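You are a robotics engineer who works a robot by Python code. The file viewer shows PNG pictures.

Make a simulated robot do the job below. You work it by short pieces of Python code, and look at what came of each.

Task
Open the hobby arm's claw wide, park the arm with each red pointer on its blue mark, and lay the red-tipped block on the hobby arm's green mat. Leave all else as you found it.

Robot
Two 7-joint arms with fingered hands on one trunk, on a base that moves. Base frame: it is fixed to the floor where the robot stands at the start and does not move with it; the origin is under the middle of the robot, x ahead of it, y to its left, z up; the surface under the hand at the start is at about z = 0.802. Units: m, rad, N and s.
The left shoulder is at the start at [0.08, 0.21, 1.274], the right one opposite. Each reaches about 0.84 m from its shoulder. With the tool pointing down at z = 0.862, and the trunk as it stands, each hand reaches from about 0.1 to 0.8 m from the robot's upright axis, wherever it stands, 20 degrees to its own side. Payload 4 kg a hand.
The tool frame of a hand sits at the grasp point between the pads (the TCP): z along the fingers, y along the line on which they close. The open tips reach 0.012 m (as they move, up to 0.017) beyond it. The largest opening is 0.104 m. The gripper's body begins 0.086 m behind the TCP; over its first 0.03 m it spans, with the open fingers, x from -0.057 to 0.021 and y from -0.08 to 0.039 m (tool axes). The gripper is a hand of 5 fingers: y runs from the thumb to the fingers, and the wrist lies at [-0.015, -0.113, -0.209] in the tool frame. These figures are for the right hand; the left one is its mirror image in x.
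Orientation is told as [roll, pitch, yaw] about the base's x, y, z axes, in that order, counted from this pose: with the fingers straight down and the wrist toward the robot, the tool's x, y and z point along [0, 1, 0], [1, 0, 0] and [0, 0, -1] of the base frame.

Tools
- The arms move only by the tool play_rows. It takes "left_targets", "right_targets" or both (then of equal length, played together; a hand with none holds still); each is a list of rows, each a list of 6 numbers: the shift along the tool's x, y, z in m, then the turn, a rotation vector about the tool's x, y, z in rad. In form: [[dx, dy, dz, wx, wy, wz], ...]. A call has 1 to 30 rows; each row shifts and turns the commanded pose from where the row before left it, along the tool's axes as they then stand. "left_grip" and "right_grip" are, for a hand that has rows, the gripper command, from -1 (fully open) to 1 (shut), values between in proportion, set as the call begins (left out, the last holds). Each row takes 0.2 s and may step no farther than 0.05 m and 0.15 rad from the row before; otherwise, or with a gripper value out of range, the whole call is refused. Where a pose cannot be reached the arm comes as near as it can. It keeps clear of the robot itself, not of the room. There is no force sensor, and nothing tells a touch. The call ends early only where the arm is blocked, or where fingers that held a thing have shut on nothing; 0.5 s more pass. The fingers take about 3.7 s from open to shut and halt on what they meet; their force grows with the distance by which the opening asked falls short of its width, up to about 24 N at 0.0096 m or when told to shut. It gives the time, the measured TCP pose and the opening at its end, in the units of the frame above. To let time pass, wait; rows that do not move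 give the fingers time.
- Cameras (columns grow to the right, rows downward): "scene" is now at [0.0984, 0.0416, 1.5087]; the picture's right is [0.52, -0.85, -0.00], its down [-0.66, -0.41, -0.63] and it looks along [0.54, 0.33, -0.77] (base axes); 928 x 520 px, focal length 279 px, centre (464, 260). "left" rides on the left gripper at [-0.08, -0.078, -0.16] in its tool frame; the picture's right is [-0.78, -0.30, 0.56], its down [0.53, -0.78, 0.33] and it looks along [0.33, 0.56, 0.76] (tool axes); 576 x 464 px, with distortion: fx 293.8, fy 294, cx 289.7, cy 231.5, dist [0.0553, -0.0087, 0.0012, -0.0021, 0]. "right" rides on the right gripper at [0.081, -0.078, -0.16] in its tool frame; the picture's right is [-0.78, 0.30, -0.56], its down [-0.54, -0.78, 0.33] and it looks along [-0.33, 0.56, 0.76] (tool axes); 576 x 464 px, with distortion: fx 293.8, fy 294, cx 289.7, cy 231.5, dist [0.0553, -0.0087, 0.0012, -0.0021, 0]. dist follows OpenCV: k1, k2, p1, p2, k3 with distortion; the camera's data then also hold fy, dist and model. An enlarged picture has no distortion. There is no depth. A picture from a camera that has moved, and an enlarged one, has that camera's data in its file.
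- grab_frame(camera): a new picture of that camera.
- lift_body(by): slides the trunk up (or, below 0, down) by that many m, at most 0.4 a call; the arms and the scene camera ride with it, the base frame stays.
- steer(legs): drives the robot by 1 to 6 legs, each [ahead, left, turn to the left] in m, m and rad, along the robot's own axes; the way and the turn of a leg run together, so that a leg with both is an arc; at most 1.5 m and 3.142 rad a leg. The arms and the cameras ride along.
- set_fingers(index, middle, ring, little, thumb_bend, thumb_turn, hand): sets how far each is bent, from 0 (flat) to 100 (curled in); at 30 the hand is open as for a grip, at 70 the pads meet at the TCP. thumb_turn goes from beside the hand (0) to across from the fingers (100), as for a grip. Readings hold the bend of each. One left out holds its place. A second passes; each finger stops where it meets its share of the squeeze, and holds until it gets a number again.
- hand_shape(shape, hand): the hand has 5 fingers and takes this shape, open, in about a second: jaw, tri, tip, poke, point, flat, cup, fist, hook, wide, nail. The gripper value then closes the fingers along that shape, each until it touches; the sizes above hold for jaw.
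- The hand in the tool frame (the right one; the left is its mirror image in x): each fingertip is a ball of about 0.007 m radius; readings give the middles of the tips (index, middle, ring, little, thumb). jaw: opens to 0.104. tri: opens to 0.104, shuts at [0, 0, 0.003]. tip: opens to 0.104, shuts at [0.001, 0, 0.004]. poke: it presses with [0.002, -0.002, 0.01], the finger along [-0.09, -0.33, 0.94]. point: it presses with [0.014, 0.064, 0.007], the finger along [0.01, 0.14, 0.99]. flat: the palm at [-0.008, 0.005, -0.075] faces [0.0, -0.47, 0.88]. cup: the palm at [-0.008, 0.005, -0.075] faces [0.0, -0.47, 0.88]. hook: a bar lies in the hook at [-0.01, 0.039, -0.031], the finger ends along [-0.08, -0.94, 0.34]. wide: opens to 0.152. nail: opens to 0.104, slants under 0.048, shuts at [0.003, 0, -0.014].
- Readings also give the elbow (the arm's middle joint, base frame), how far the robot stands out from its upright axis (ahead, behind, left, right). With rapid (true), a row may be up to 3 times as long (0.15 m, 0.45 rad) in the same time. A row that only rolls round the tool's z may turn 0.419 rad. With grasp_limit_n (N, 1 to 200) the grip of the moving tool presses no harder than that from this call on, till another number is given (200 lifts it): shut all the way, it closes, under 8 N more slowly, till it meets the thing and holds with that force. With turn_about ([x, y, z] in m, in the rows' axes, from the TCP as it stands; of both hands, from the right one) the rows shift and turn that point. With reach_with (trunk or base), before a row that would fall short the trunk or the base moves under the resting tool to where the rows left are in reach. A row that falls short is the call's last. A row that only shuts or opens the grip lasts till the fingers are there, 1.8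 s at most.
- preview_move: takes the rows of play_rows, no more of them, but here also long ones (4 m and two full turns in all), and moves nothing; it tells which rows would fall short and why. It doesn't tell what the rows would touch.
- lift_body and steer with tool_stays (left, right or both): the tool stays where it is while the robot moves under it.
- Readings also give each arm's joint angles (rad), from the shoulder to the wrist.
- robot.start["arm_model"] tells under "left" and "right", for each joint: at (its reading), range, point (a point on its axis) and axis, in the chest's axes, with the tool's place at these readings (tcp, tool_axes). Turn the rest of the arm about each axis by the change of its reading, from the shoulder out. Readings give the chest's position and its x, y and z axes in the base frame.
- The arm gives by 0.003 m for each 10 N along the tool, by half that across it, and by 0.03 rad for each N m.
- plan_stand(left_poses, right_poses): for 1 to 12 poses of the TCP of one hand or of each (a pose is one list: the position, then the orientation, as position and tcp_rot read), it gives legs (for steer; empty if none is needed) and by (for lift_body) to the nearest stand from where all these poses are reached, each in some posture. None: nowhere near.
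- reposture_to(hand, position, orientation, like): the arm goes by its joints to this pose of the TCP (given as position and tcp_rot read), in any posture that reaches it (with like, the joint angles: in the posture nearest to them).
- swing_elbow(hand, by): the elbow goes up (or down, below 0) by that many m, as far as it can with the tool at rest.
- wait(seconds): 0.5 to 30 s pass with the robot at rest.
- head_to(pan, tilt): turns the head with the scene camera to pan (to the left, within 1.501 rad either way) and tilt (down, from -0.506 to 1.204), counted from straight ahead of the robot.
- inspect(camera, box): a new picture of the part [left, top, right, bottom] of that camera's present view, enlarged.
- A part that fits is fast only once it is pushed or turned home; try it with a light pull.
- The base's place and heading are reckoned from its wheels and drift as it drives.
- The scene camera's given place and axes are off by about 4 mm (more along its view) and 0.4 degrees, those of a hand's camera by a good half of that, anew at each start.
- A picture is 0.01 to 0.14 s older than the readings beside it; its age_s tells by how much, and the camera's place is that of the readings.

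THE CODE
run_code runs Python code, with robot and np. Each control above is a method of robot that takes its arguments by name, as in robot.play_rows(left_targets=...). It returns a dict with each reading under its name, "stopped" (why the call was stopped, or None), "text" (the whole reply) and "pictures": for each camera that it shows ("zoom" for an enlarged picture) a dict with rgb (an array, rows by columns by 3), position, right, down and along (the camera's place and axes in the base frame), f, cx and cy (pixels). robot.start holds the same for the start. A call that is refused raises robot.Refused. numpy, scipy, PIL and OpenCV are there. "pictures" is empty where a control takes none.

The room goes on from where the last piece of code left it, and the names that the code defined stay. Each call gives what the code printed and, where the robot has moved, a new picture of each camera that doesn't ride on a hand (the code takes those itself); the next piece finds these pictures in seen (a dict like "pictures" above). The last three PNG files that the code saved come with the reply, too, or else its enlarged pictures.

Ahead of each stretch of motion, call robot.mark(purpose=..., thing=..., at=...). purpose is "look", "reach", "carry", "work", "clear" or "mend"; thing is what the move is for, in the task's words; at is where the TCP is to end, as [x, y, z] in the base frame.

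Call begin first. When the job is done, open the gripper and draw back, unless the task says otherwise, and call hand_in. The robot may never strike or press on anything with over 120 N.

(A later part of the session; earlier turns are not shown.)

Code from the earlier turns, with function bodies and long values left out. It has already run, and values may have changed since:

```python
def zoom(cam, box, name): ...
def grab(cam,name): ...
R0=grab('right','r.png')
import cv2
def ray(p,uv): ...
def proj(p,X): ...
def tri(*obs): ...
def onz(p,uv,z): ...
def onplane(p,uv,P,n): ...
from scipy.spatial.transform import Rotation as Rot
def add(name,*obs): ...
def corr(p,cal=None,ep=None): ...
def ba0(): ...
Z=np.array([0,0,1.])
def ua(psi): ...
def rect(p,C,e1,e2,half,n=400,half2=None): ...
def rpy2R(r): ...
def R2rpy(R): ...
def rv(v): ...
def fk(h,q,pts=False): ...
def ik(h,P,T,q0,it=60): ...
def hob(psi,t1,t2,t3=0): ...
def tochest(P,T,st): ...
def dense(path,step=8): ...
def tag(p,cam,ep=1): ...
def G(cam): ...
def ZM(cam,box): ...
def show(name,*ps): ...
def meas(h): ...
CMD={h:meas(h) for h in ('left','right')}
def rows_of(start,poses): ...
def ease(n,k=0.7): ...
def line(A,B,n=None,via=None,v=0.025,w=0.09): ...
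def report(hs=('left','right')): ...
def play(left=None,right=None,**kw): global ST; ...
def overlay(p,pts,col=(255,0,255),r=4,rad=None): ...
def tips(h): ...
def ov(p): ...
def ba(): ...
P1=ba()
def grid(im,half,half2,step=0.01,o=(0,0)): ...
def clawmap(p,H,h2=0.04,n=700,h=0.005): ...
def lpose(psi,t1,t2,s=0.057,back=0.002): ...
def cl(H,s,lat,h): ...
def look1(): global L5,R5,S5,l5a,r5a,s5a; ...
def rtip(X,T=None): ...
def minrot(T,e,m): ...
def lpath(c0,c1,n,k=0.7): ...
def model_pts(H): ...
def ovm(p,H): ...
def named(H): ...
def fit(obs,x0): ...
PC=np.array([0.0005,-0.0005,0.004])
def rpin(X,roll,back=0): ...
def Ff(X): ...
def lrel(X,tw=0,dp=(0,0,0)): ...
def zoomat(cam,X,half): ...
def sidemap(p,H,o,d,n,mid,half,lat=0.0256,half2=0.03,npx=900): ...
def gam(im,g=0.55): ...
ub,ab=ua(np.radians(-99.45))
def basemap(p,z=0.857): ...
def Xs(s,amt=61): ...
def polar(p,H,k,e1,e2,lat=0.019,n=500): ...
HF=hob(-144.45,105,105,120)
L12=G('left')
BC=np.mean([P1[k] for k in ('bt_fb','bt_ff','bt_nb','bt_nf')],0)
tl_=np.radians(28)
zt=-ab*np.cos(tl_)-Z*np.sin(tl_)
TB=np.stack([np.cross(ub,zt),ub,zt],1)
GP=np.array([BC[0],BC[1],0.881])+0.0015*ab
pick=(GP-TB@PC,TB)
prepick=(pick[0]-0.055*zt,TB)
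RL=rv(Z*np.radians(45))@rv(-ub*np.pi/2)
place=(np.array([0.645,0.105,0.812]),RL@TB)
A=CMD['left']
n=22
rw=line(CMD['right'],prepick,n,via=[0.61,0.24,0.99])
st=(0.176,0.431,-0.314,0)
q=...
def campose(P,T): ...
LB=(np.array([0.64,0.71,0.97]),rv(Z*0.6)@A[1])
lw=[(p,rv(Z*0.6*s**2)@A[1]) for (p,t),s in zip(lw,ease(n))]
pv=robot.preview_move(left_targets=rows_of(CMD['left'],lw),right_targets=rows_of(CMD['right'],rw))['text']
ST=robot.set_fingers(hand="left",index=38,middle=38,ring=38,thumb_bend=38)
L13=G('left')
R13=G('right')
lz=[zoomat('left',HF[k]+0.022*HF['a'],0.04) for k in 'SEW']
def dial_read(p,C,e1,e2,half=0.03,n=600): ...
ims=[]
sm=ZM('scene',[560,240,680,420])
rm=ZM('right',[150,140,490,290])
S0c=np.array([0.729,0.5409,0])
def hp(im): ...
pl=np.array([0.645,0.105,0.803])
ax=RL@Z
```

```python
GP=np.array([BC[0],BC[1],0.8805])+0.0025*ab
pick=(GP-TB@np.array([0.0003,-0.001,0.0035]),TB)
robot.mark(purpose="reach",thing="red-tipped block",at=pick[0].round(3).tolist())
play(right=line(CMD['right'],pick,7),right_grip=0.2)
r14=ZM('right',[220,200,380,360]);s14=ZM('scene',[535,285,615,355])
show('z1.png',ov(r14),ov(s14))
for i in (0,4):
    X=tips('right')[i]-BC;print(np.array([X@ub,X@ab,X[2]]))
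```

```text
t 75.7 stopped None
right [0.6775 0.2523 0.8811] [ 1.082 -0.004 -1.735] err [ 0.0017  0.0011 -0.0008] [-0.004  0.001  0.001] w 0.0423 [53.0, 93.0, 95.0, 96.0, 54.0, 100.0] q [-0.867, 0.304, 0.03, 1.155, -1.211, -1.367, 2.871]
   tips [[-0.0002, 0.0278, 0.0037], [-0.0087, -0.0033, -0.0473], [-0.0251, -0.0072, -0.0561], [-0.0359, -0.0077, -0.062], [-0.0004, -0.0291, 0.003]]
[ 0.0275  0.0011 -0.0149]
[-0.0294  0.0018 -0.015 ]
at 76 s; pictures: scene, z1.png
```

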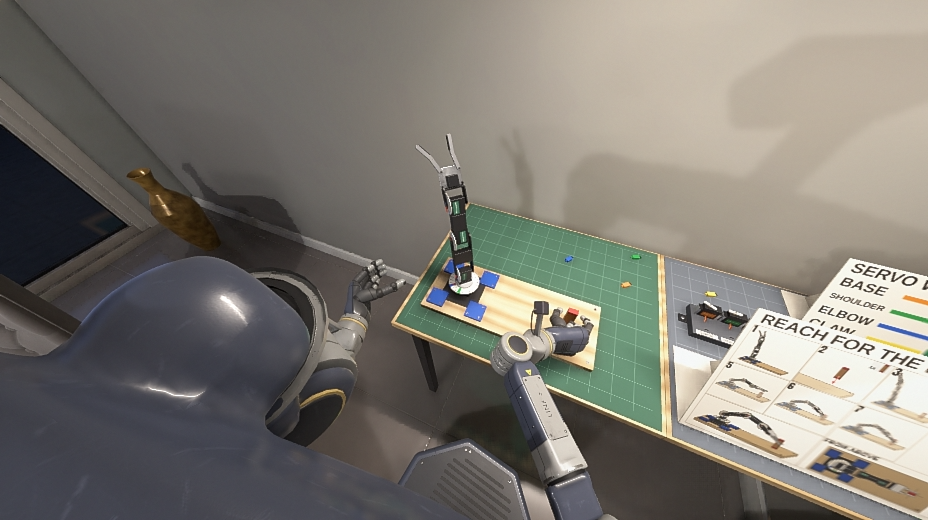

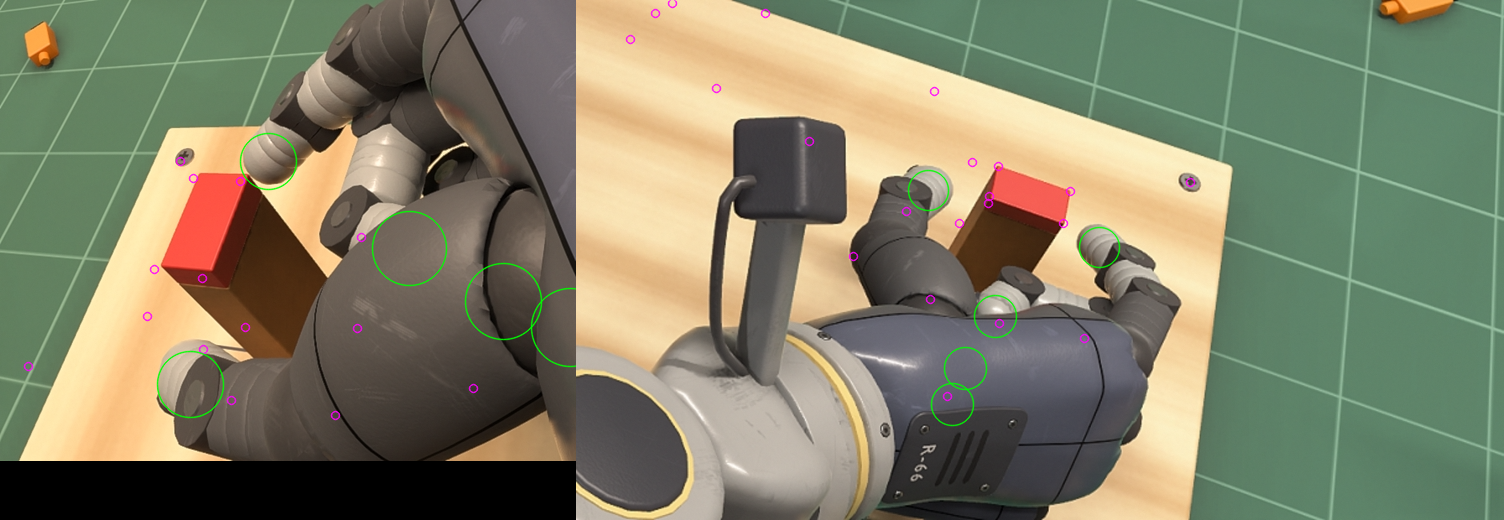

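```python
pk=(pick[0]+0.0015*ab+0.0005*ub,TB)
play(right=[pk]*3,right_grip=1.0,grasp_limit_n=10)
r14=ZM('right',[220,200,380,360]);s14=ZM('scene',[535,285,615,355])
show('z1.png',ov(r14),ov(s14))
for i in (0,4):
    X=tips('right')[i]-BC;print(np.array([X@ub,X@ab,X[2]]))
```

```text
t 76.7 stopped None
right [0.6761 0.2527 0.8811] [ 1.08  -0.003 -1.734] err [ 0.0018  0.0017 -0.0008] [-0.003  0.003  0.002] w 0.022 [60.0, 93.0, 95.0, 96.0, 61.0, 100.0] q [-0.869, 0.3, 0.03, 1.159, -1.211, -1.368, 2.871]
   tips [[-0.0006, 0.0185, 0.0031], [-0.0087, -0.0033, -0.0473], [-0.0251, -0.0072, -0.0561], [-0.0359, -0.0077, -0.062], [0.0002, -0.0193, 0.0031]]
[ 0.018   0.0032 -0.015 ]
[-0.0198  0.0029 -0.0144]
at 77 s; pictures: scene, z1.png
```

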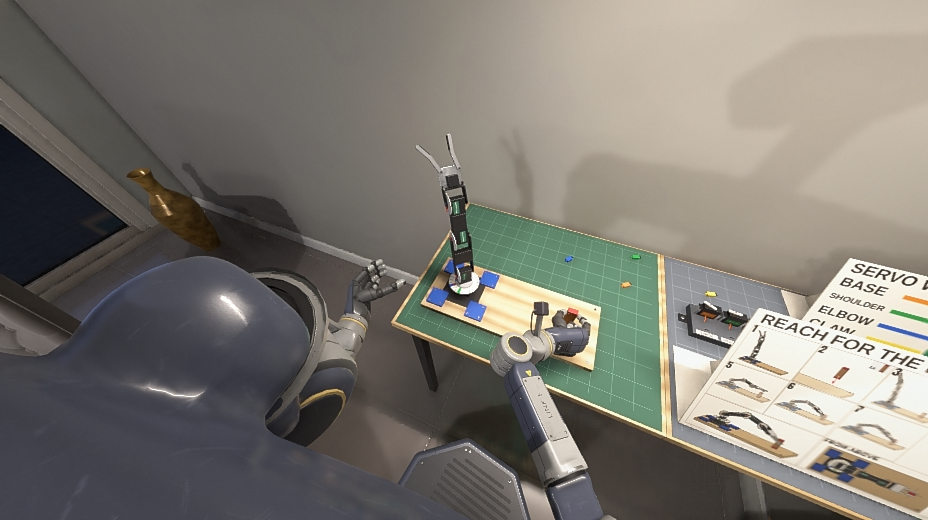

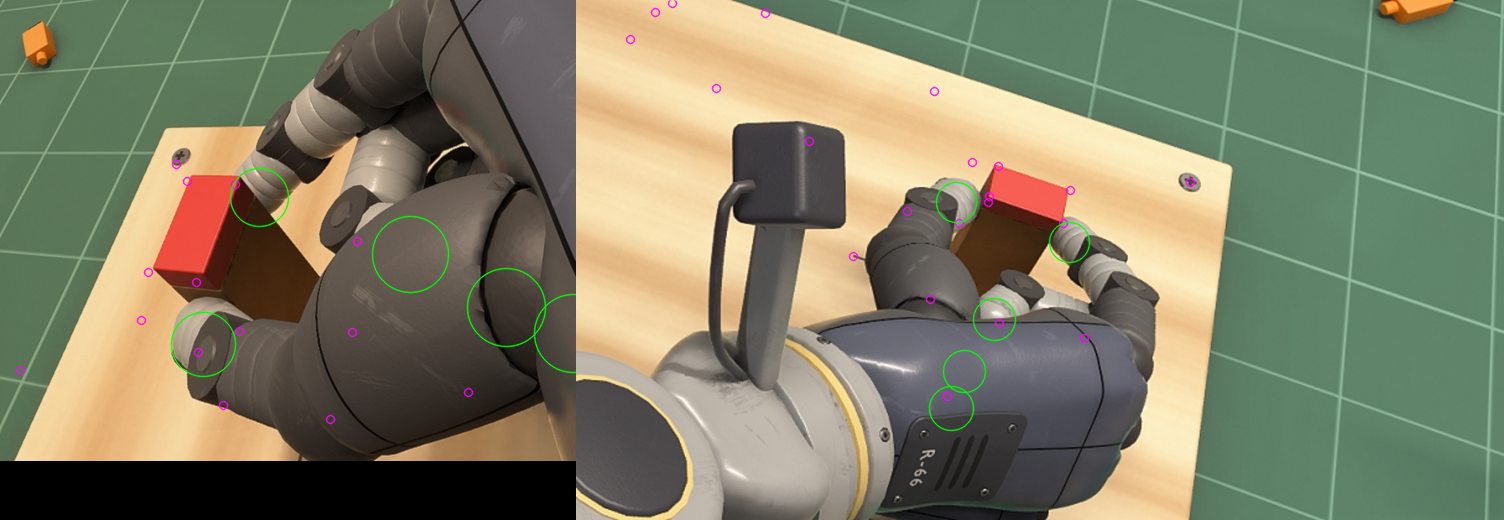

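```python
PB=np.array([0,-0.0004,0.0031]);TPl=RL@TB
plc=(np.array([0.650,0.101,0.811])-TPl@PB,TPl);above=(plc[0]+0.025*Z,TPl)
A=CMD['right'];r_=Rot.from_matrix(A[1].T@TPl).as_rotvec();c1=A[0]+0.07*Z;c2=above[0]+0.10*Z
w=[((1-s)**3*A[0]+3*s*(1-s)**2*c1+3*s*s*(1-s)*c2+s**3*above[0],A[1]@rv(r_*(0.6*s+0.4*(3*s*s-2*s**3)))) for s in ease(21,0.5)]
foot=TB.T@(np.array([BC[0],BC[1],0.8203])-A[0])
print(np.array([(p+t@foot)[2] for p,t in w]).round(3))
pv=robot.preview_move(right_targets=rows_of(CMD['right'],w+[plc]))['text'];print(pv);assert pv.startswith('every row')
robot.mark(purpose="carry",thing="red-tipped block",at=plc[0].round(3).tolist())
play(right=w)
BT=[TB.T@(P1[k]-A[0]-np.array([0.001,0.0017,-0.0008])) for k in ('bt_fb','bt_ff','bt_nb','bt_nf','B_bnb','B_bnf')]
def ovb(p):
    P,T=meas('right');return overlay(p,[P+T@b for b in BT])
r15=ZM('right',[220,200,380,360]);s15=ZM('scene',[560,295,680,400]);R15=G('right')
show('z1.png',ovb(r15),ovb(s15));show('z2.png',R15)
```

```text
[0.826 0.832 0.838 0.845 0.851 0.857 0.863 0.868 0.872 0.875 0.877 0.877 0.876 0.874 0.87  0.865 0.859 0.852 0.845 0.838 0.832]
every row is in reach
right fingertips at the last pose, as now bent (base frame): [[0.662, 0.086, 0.811], [0.662, 0.113, 0.86], [0.651, 0.111, 0.876], [0.645, 0.108, 0.886], [0.64, 0.117, 0.812]]
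t 81.4 stopped None
right [0.6525 0.1022 0.8404] [-0.493 -0.002 -0.947] err [0.0011 0.0007 0.0017] [-0.004  0.002  0.003] w 0.0001 [68.0, 97.0, 98.0, 99.0, 70.0, 100.0] q [-0.461, 0.668, 0.143, 0.86, -0.881, -1.52, 0.859]
   tips [[0.0024, 0.0051, 0.0045], [-0.0088, -0.0037, -0.0527], [-0.0253, -0.0074, -0.0596], [-0.0371, -0.008, -0.0659], [-0.0005, -0.006, 0.0031]]
at 81 s; pictures: scene, z1.png, z2.png
```

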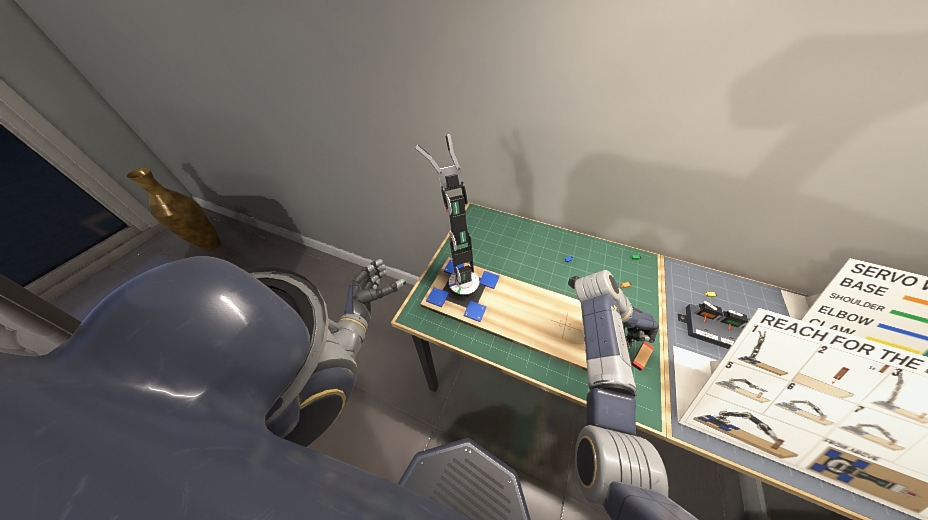

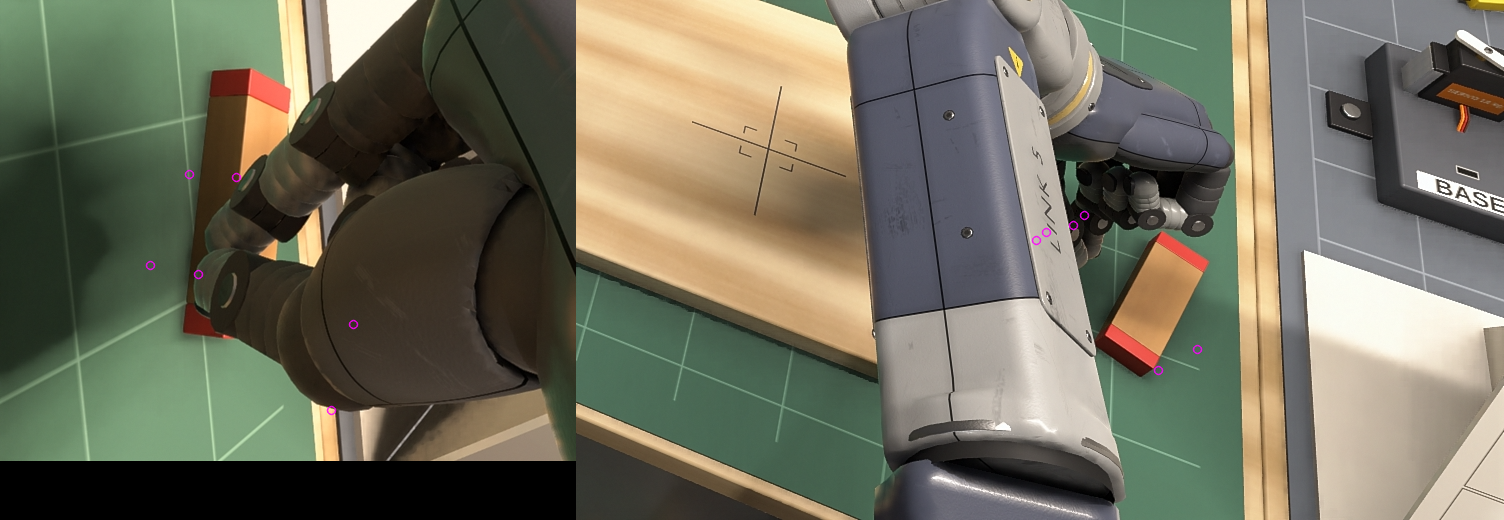

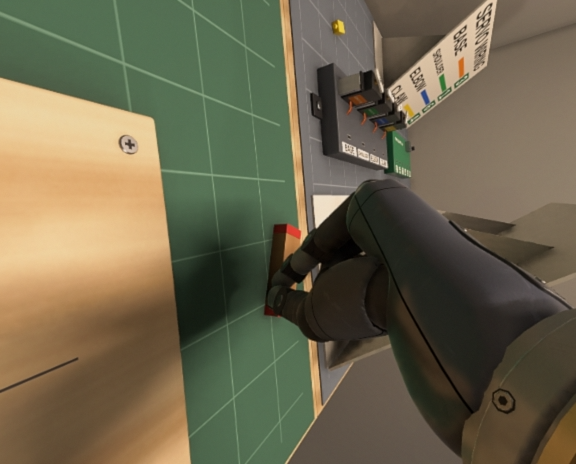

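```python
q=corr(s15);cs=np.array([onz(q,uv,0.8155) for uv in ((585,233),(633,262),(576,362),(526,334))]);print(cs,[np.linalg.norm(cs[i]-cs[(i+1)%4]).round(4) for i in range(4)])
print(tri((q,(585,233)),(corr(r15),(251,69))),tri((q,(633,262)),(corr(r15),(290,89))))
B2=cs.mean(0);dl=(cs[0]+cs[1]-cs[2]-cs[3]);dl/=np.linalg.norm(dl);ang=np.arctan2(dl[1],dl[0]);print(B2,np.degrees(ang),'u',(cs-S0c)@ub,'mat edge u',(onz(q,(661,260),0.802)-S0c)@ub,'board end',(P1['B_sn']-S0c)@ub)
TG=rpy2R([0,0,ang-np.pi/2])
g2=(np.array([B2[0],B2[1],0.8135]),TG)
w=line(CMD['right'],(g2[0]+0.03*Z,TG),12,via=g2[0]+0.05*Z+0.02*ub*-1)
print(robot.preview_move(right_targets=rows_of(CMD['right'],w+[g2,(g2[0]+0.03*Z-0.02*ub,TG),(g2[0]-0.035*ub,TG)]))['text'])
qq=np.array(ST['right_joint angles'])
for P,T in w[2::3]+[g2]:
    qq,e,m,Jp=ik('right',*tochest(P,T,st),qq,it=14);print(qq.round(2),round(e,4),Jp[3].round(2),Jp[5].round(2))
```

```text
[[0.6831 0.0492 0.8155]
 [0.6722 0.0277 0.8155]
 [0.6112 0.0648 0.8155]
 [0.62   0.0868 0.8155]] [np.float64(0.0241), np.float64(0.0714), np.float64(0.0237), np.float64(0.0735)]
(array([0.683 , 0.0494, 0.8169]), [0.0007, 0.0007]) (array([0.6718, 0.0282, 0.8167]), [0.0003, 0.0003])
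[0.6466 0.0571 0.8155] -31.009595055511333 u [0.4925 0.5156 0.489  0.4658] mat edge u 0.5358445127071337 board end 0.3622577752732093
every row is in reach
right fingertips at the last pose, as now bent (base frame): [[0.652, 0.087, 0.81], [0.648, 0.101, 0.867], [0.635, 0.112, 0.874], [0.626, 0.118, 0.88], [0.656, 0.098, 0.811]]
[-0.46  0.71  0.2   0.82 -0.92 -1.57  1.05] 0.0 [ 0.24 -0.13 -0.24] [ 0.53 -0.04 -0.23]
[-0.44  0.78  0.3   0.75 -0.96 -1.64  1.37] 0.0 [ 0.26 -0.12 -0.23] [ 0.55 -0.06 -0.22]
[-0.41  0.84  0.41  0.69 -0.97 -1.68  1.7 ] 0.0 [ 0.27 -0.12 -0.21] [ 0.57 -0.08 -0.22]
[-0.4   0.86  0.5   0.66 -0.99 -1.68  1.9 ] 0.0 [ 0.27 -0.12 -0.21] [ 0.57 -0.1  -0.22]
[-0.38  0.87  0.53  0.54 -1.01 -1.6   1.97] 0.0 [ 0.28 -0.12 -0.21] [ 0.57 -0.1  -0.25]
at 81 s; pictures: scene
```

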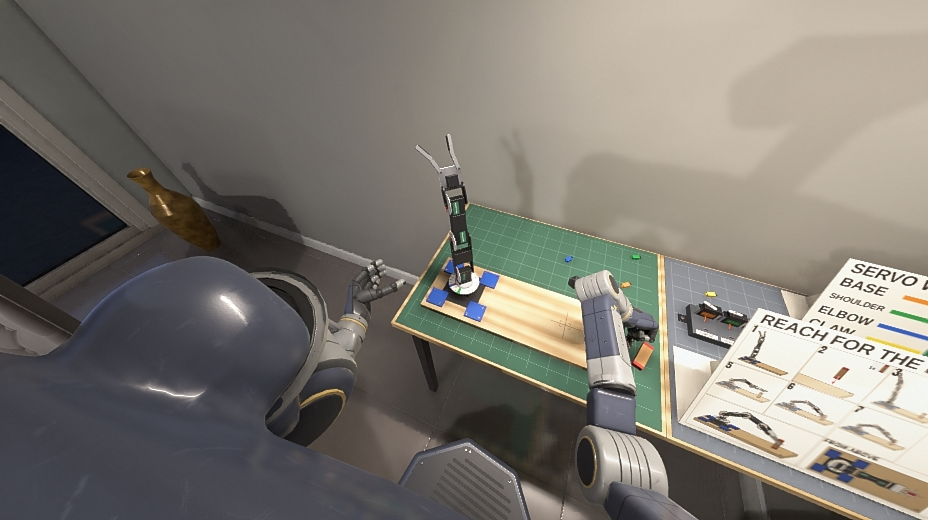

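```python
B2=np.array([0.646,0.0577,0.8168]);g2=(np.array([B2[0]-0.001,B2[1]-0.0007,0.8135]),TG)
robot.mark(purpose="mend",thing="red-tipped block",at=g2[0].round(3).tolist())
ST=robot.hand_shape(shape="tri",hand="right")
w=line(CMD['right'],(g2[0]+0.028*Z,TG),15,via=g2[0]+0.05*Z-0.015*ub)
play(right=w,right_grip=0.05)
r16=ZM('right',[200,200,400,400]);s16=ZM('scene',[590,305,700,400])
show('z1.png',overlay(ov(r16),cs+0.0013*Z,(0,255,255)),overlay(ov(s16),cs,(0,255,255)))
for i in (0,1,4): print(TG.T@(tips('right')[i]-B2))
```

```text
t 85.8 stopped None
right [0.6465 0.0572 0.8428] [ 0.001  0.003 -2.114] err [0.0015 0.0002 0.0013] [ 0.002 -0.002 -0.002] w 0.0489 [51.0, 51.0, 95.0, 96.0, 51.0, 100.0] q [-0.36, 0.838, 0.377, 0.682, -0.88, -1.709, 1.908]
   tips [[0.0078, 0.0317, 0.0034], [-0.0087, 0.0328, 0.0036], [-0.0258, -0.0069, -0.0546], [-0.0374, -0.0073, -0.0621], [-0.0011, -0.033, 0.0034]]
[ 0.0084  0.0319 -0.0225]
[-0.0081  0.0329 -0.0223]
[-0.0003 -0.0328 -0.0227]
at 86 s; pictures: scene, z1.png
```

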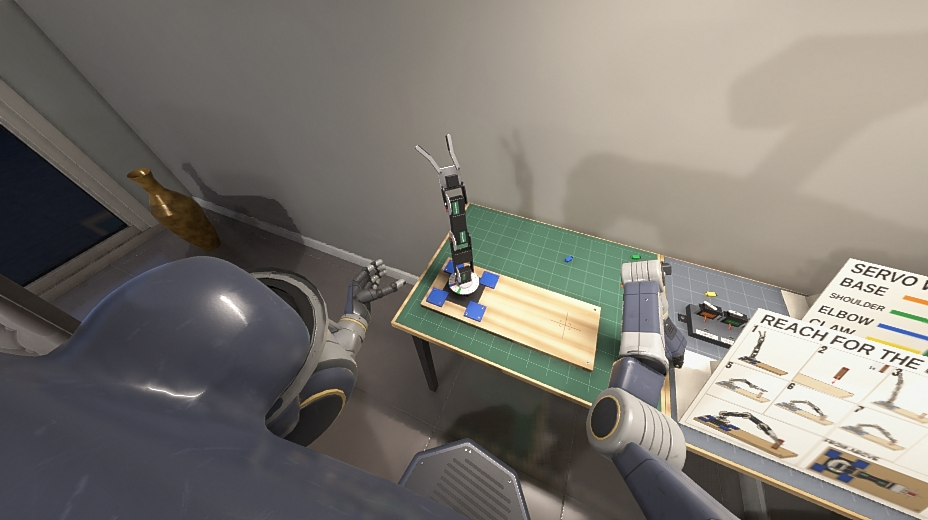

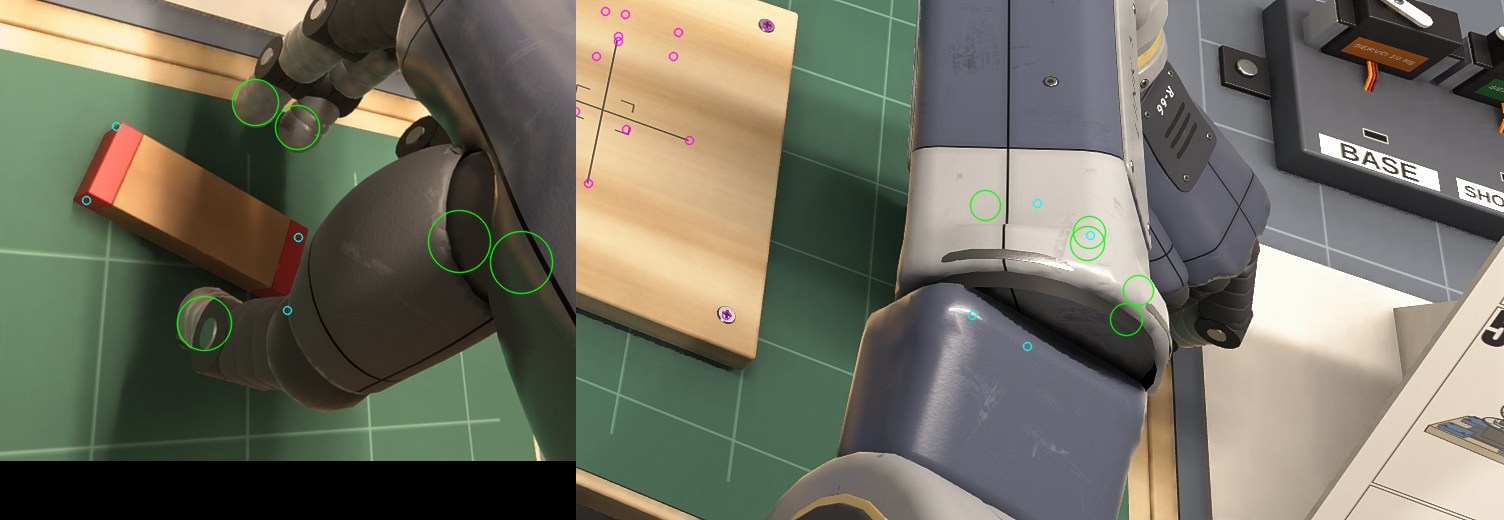

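```python
g2=(g2[0]-0.0005*Z,TG)
play(right=line(CMD['right'],g2,5),right_grip=0.2)
play(right=[g2]*3,right_grip=1.0,grasp_limit_n=14)
r16=ZM('right',[200,180,400,380]);show('z1.png',overlay(ov(r16),cs+0.0013*Z,(0,255,255)),gam(r16['rgb']))
for i in (0,1,4): print(TG.T@(tips('right')[i]-B2))
```

```text
t 87.3 stopped None
right [0.6467 0.0575 0.8146] [ 0.003  0.001 -2.114] err [0.0017 0.0005 0.0016] [-0.001 -0.003 -0.002] w 0.0412 [54.0, 54.0, 95.0, 96.0, 54.0, 100.0] q [-0.34, 0.848, 0.374, 0.56, -0.88, -1.632, 1.981]
   tips [[0.0081, 0.0265, 0.0037], [-0.009, 0.0264, 0.004], [-0.0258, -0.0069, -0.0546], [-0.0362, -0.0077, -0.0617], [0.0002, -0.0279, 0.0035]]
t 89.4 stopped None
right [0.6475 0.0589 0.8125] [ 0.004  0.004 -2.113] err [ 0.0025  0.0019 -0.0005] [ 0.001 -0.005 -0.001] w 0.021 [63.0, 63.0, 100.0, 100.0, 61.0, 100.0] q [-0.339, 0.85, 0.374, 0.56, -0.878, -1.628, 1.981]
   tips [[0.0082, 0.0164, 0.0043], [-0.0084, 0.0169, 0.0038], [-0.0249, -0.0068, -0.062], [-0.036, -0.0067, -0.0672], [-0.0004, -0.0182, 0.0033]]
[0.0089 0.0146 0.0086]
[-0.0077  0.0151  0.0082]
[ 0.0003 -0.02    0.0075]
at 89 s; pictures: scene, z1.png
```

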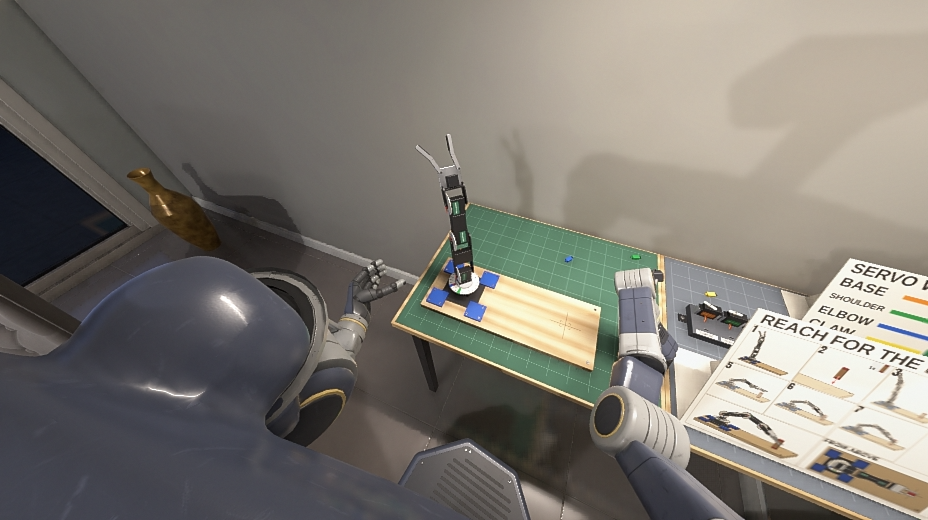

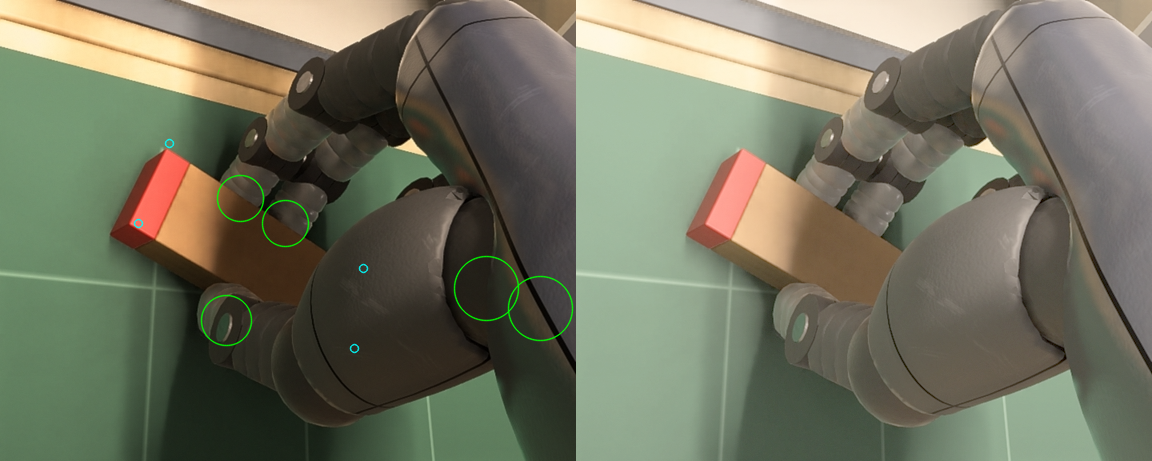

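```python
A=CMD['right'];Tp=rpy2R([0,0,np.radians(-99.5)]);Pp=A[0]-0.038*ub
r_=Rot.from_matrix(A[1].T@Tp).as_rotvec();c1=A[0]+0.04*Z;c2=Pp+0.04*Z
w=[((1-s)**3*A[0]+3*s*(1-s)**2*c1+3*s*s*(1-s)*c2+s**3*Pp,A[1]@rv(r_*(3*s*s-2*s**3))) for s in ease(14,0.85)]
robot.mark(purpose="carry",thing="red-tipped block",at=Pp.round(3).tolist())
play(right=w)
r17=ZM('right',[200,180,400,380]);show('z1.png',r17,G('right'))
```

```text
t 92.5 stopped None
right [0.6513 0.0952 0.8143] [ 0.001 -0.003 -1.738] err [0.0001 0.0007 0.0013] [-0.003 -0.    -0.001] w 0.021 [63.0, 63.0, 100.0, 100.0, 61.0, 100.0] q [-0.476, 0.674, 0.339, 0.843, -0.855, -1.553, 1.682]
   tips [[0.0082, 0.0164, 0.0043], [-0.0084, 0.0169, 0.0038], [-0.0252, -0.0042, -0.0661], [-0.0366, -0.0057, -0.0701], [-0.0001, -0.0181, 0.0018]]
at 93 s; pictures: scene, z1.png
```

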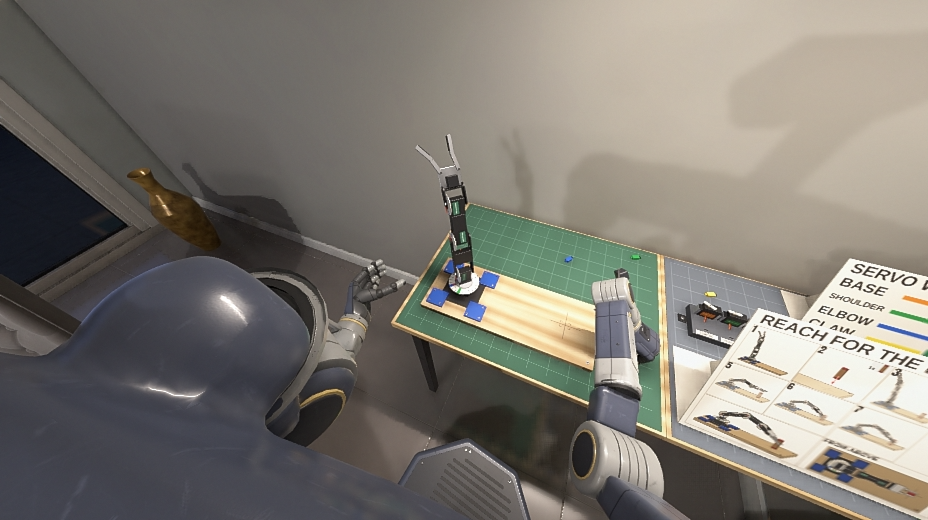

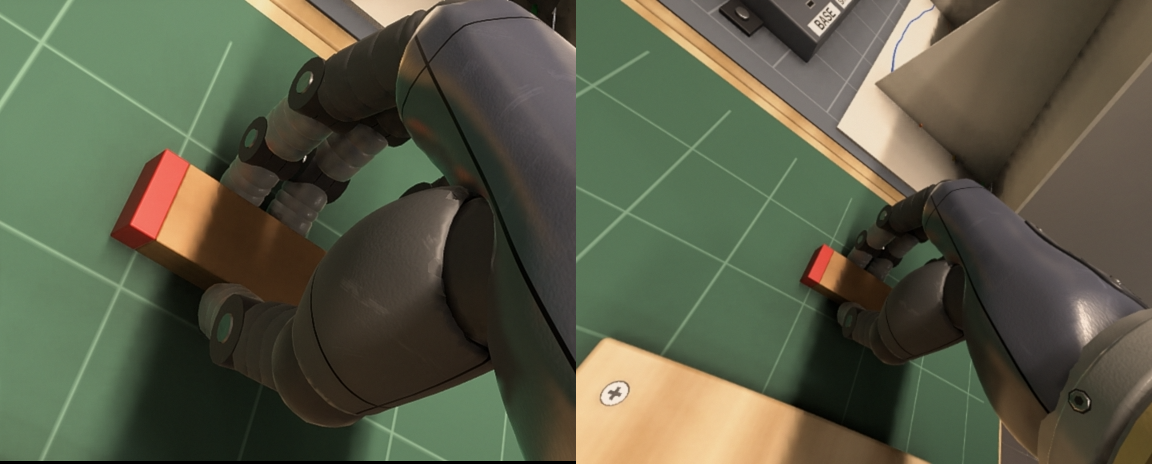

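```python
A=CMD['right'];B=(np.array([0.52,0.17,0.97]),rpy2R([np.radians(10),np.radians(-12),np.radians(-35)]))
w=line(A,B,16,via=A[0]+0.15*Z)
pv=robot.preview_move(right_targets=rows_of(A,w))['text'];print(pv);assert pv.startswith('every row')
robot.mark(purpose="clear",thing="red-tipped block",at=B[0].round(3).tolist())
play(right=[A],right_grip=0.0)
assert ST['right_width']>0.04
play(right=w,right_grip=-1.0)
SF=G('scene');LF=G('left');RF=G('right')
show('z1.png',LF,RF)
lz=[zoomat('left',HF[k]+0.022*HF['a'],0.04) for k in 'SEW'];ims=[]
for p,k,d,nn in zip(lz,'SEW',(-HF['d1'],HF['d1'],-HF['d3']),(-HF['n1'],HF['n1'],-HF['n3'])):
    o,im=dial_read(p,HF[k]+0.02*HF['a'],d,nn,n=400);print(k,o);ims.append(im)
sb=zoomat('scene',np.array([0.729,0.5409,0.865]),0.06)
show('z2.png',*ims,cv2.resize(basemap(sb),(400,400)))
sc=zoomat('scene',cl(HF,0.09,0.01,0),0.08)
show('z3.png',clawmap(sc,HF,0.075,n=450,h=-0.004),ZM('scene',[540,230,928,470]))
```

```text
every row is in reach
right fingertips at the last pose, as now bent (base frame): [[0.539, 0.169, 0.971], [0.53, 0.155, 0.969], [0.486, 0.151, 1.029], [0.477, 0.142, 1.03], [0.507, 0.181, 0.965]]
t 94.2 stopped None
right [0.6512 0.0951 0.8144] [ 0.001 -0.003 -1.738] err [-0.      0.0006  0.0014] [-0.003 -0.    -0.001] w 0.0529 [50.0, 49.0, 96.0, 96.0, 50.0, 100.0] q [-0.476, 0.674, 0.339, 0.845, -0.855, -1.555, 1.682]
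   tips [[0.0079, 0.0326, 0.0039], [-0.0088, 0.0349, 0.0039], [-0.0254, -0.0068, -0.0572], [-0.037, -0.0079, -0.0619], [0.0002, -0.0341, 0.0038]]
t 97.9 stopped None
right [0.5206 0.1703 0.972 ] [ 0.176 -0.213 -0.612] err [0.0006 0.0003 0.002 ] [-0.001 -0.004 -0.001] w 0.1012 [31.0, 30.0, 95.0, 96.0, 29.0, 97.0] q [-0.567, -0.18, 0.185, 2.258, -0.367, -1.3, 0.689]
   tips [[0.0097, 0.059, 0.0031], [-0.0088, 0.0589, 0.0046], [-0.0248, -0.0069, -0.0565], [-0.037, -0.0079, -0.0619], [0.0001, -0.0595, 0.0028]]
S {'red': -0.8, 'blue': 59.5, 'green': -74.7}
E {'red': 0.1, 'blue': 7.9, 'green': 45.2}
W {'red': -0.6, 'blue': -7.2, 'green': -28.6}
at 98 s; pictures: scene, z1.png, z2.png, z3.png
```

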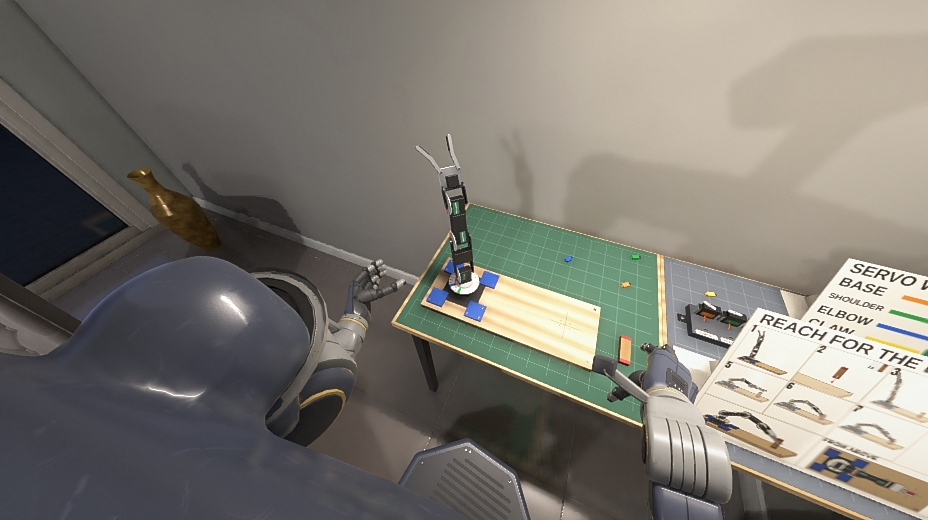

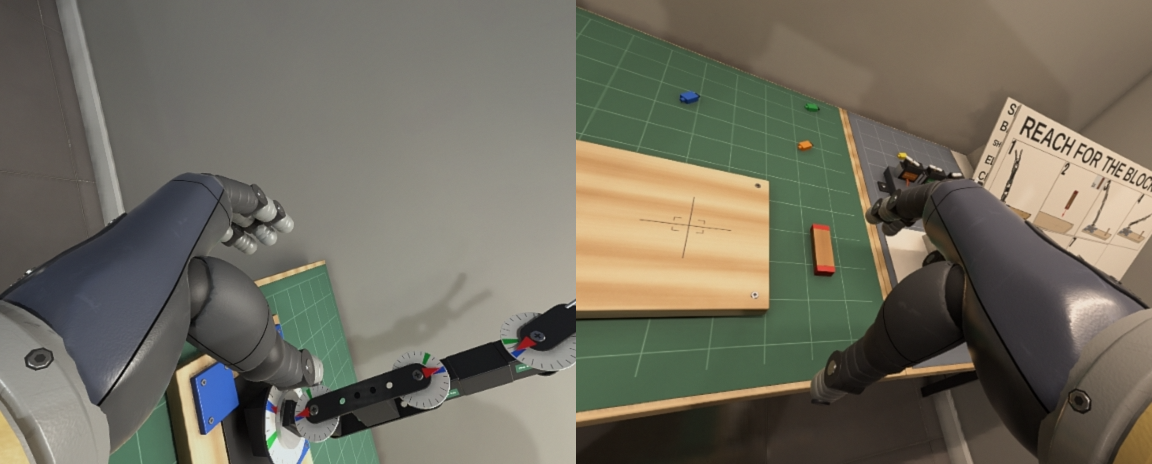

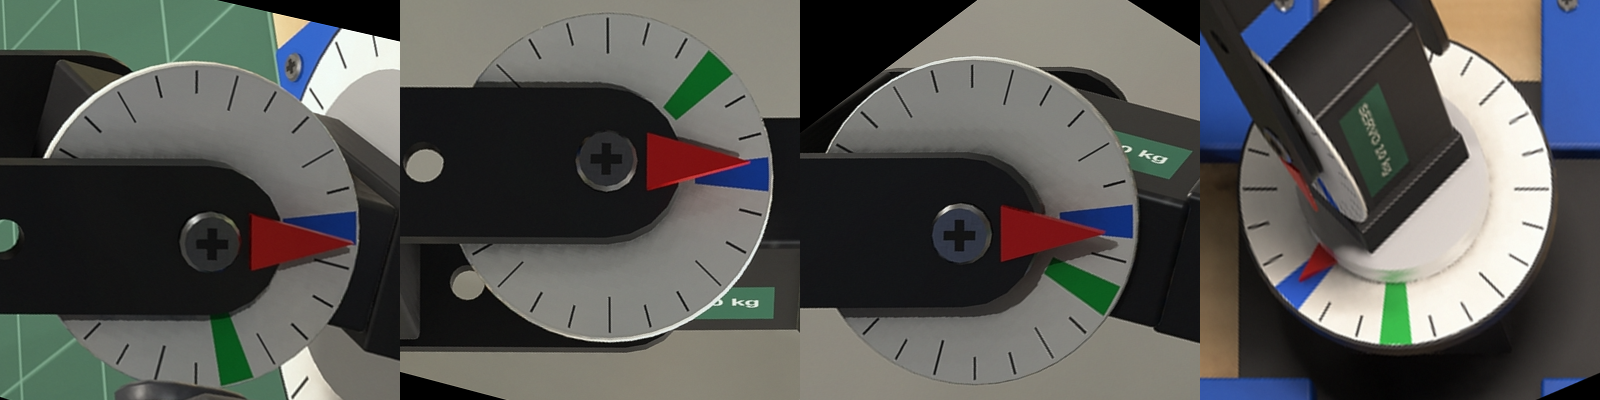

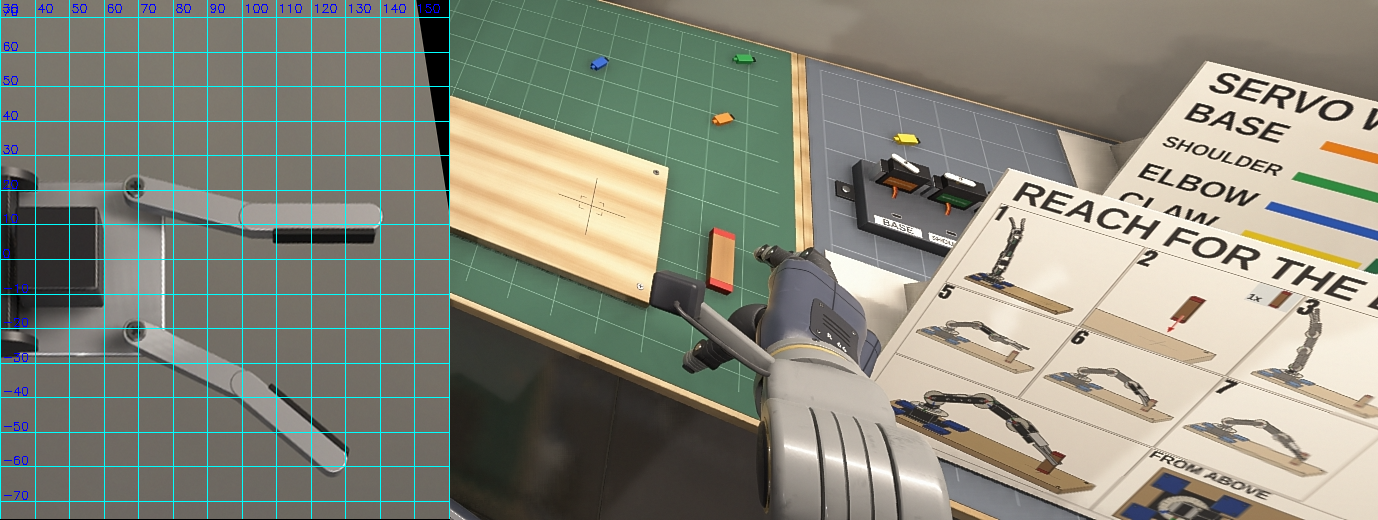

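Request:
hand_in()

```text
Handed in.
```

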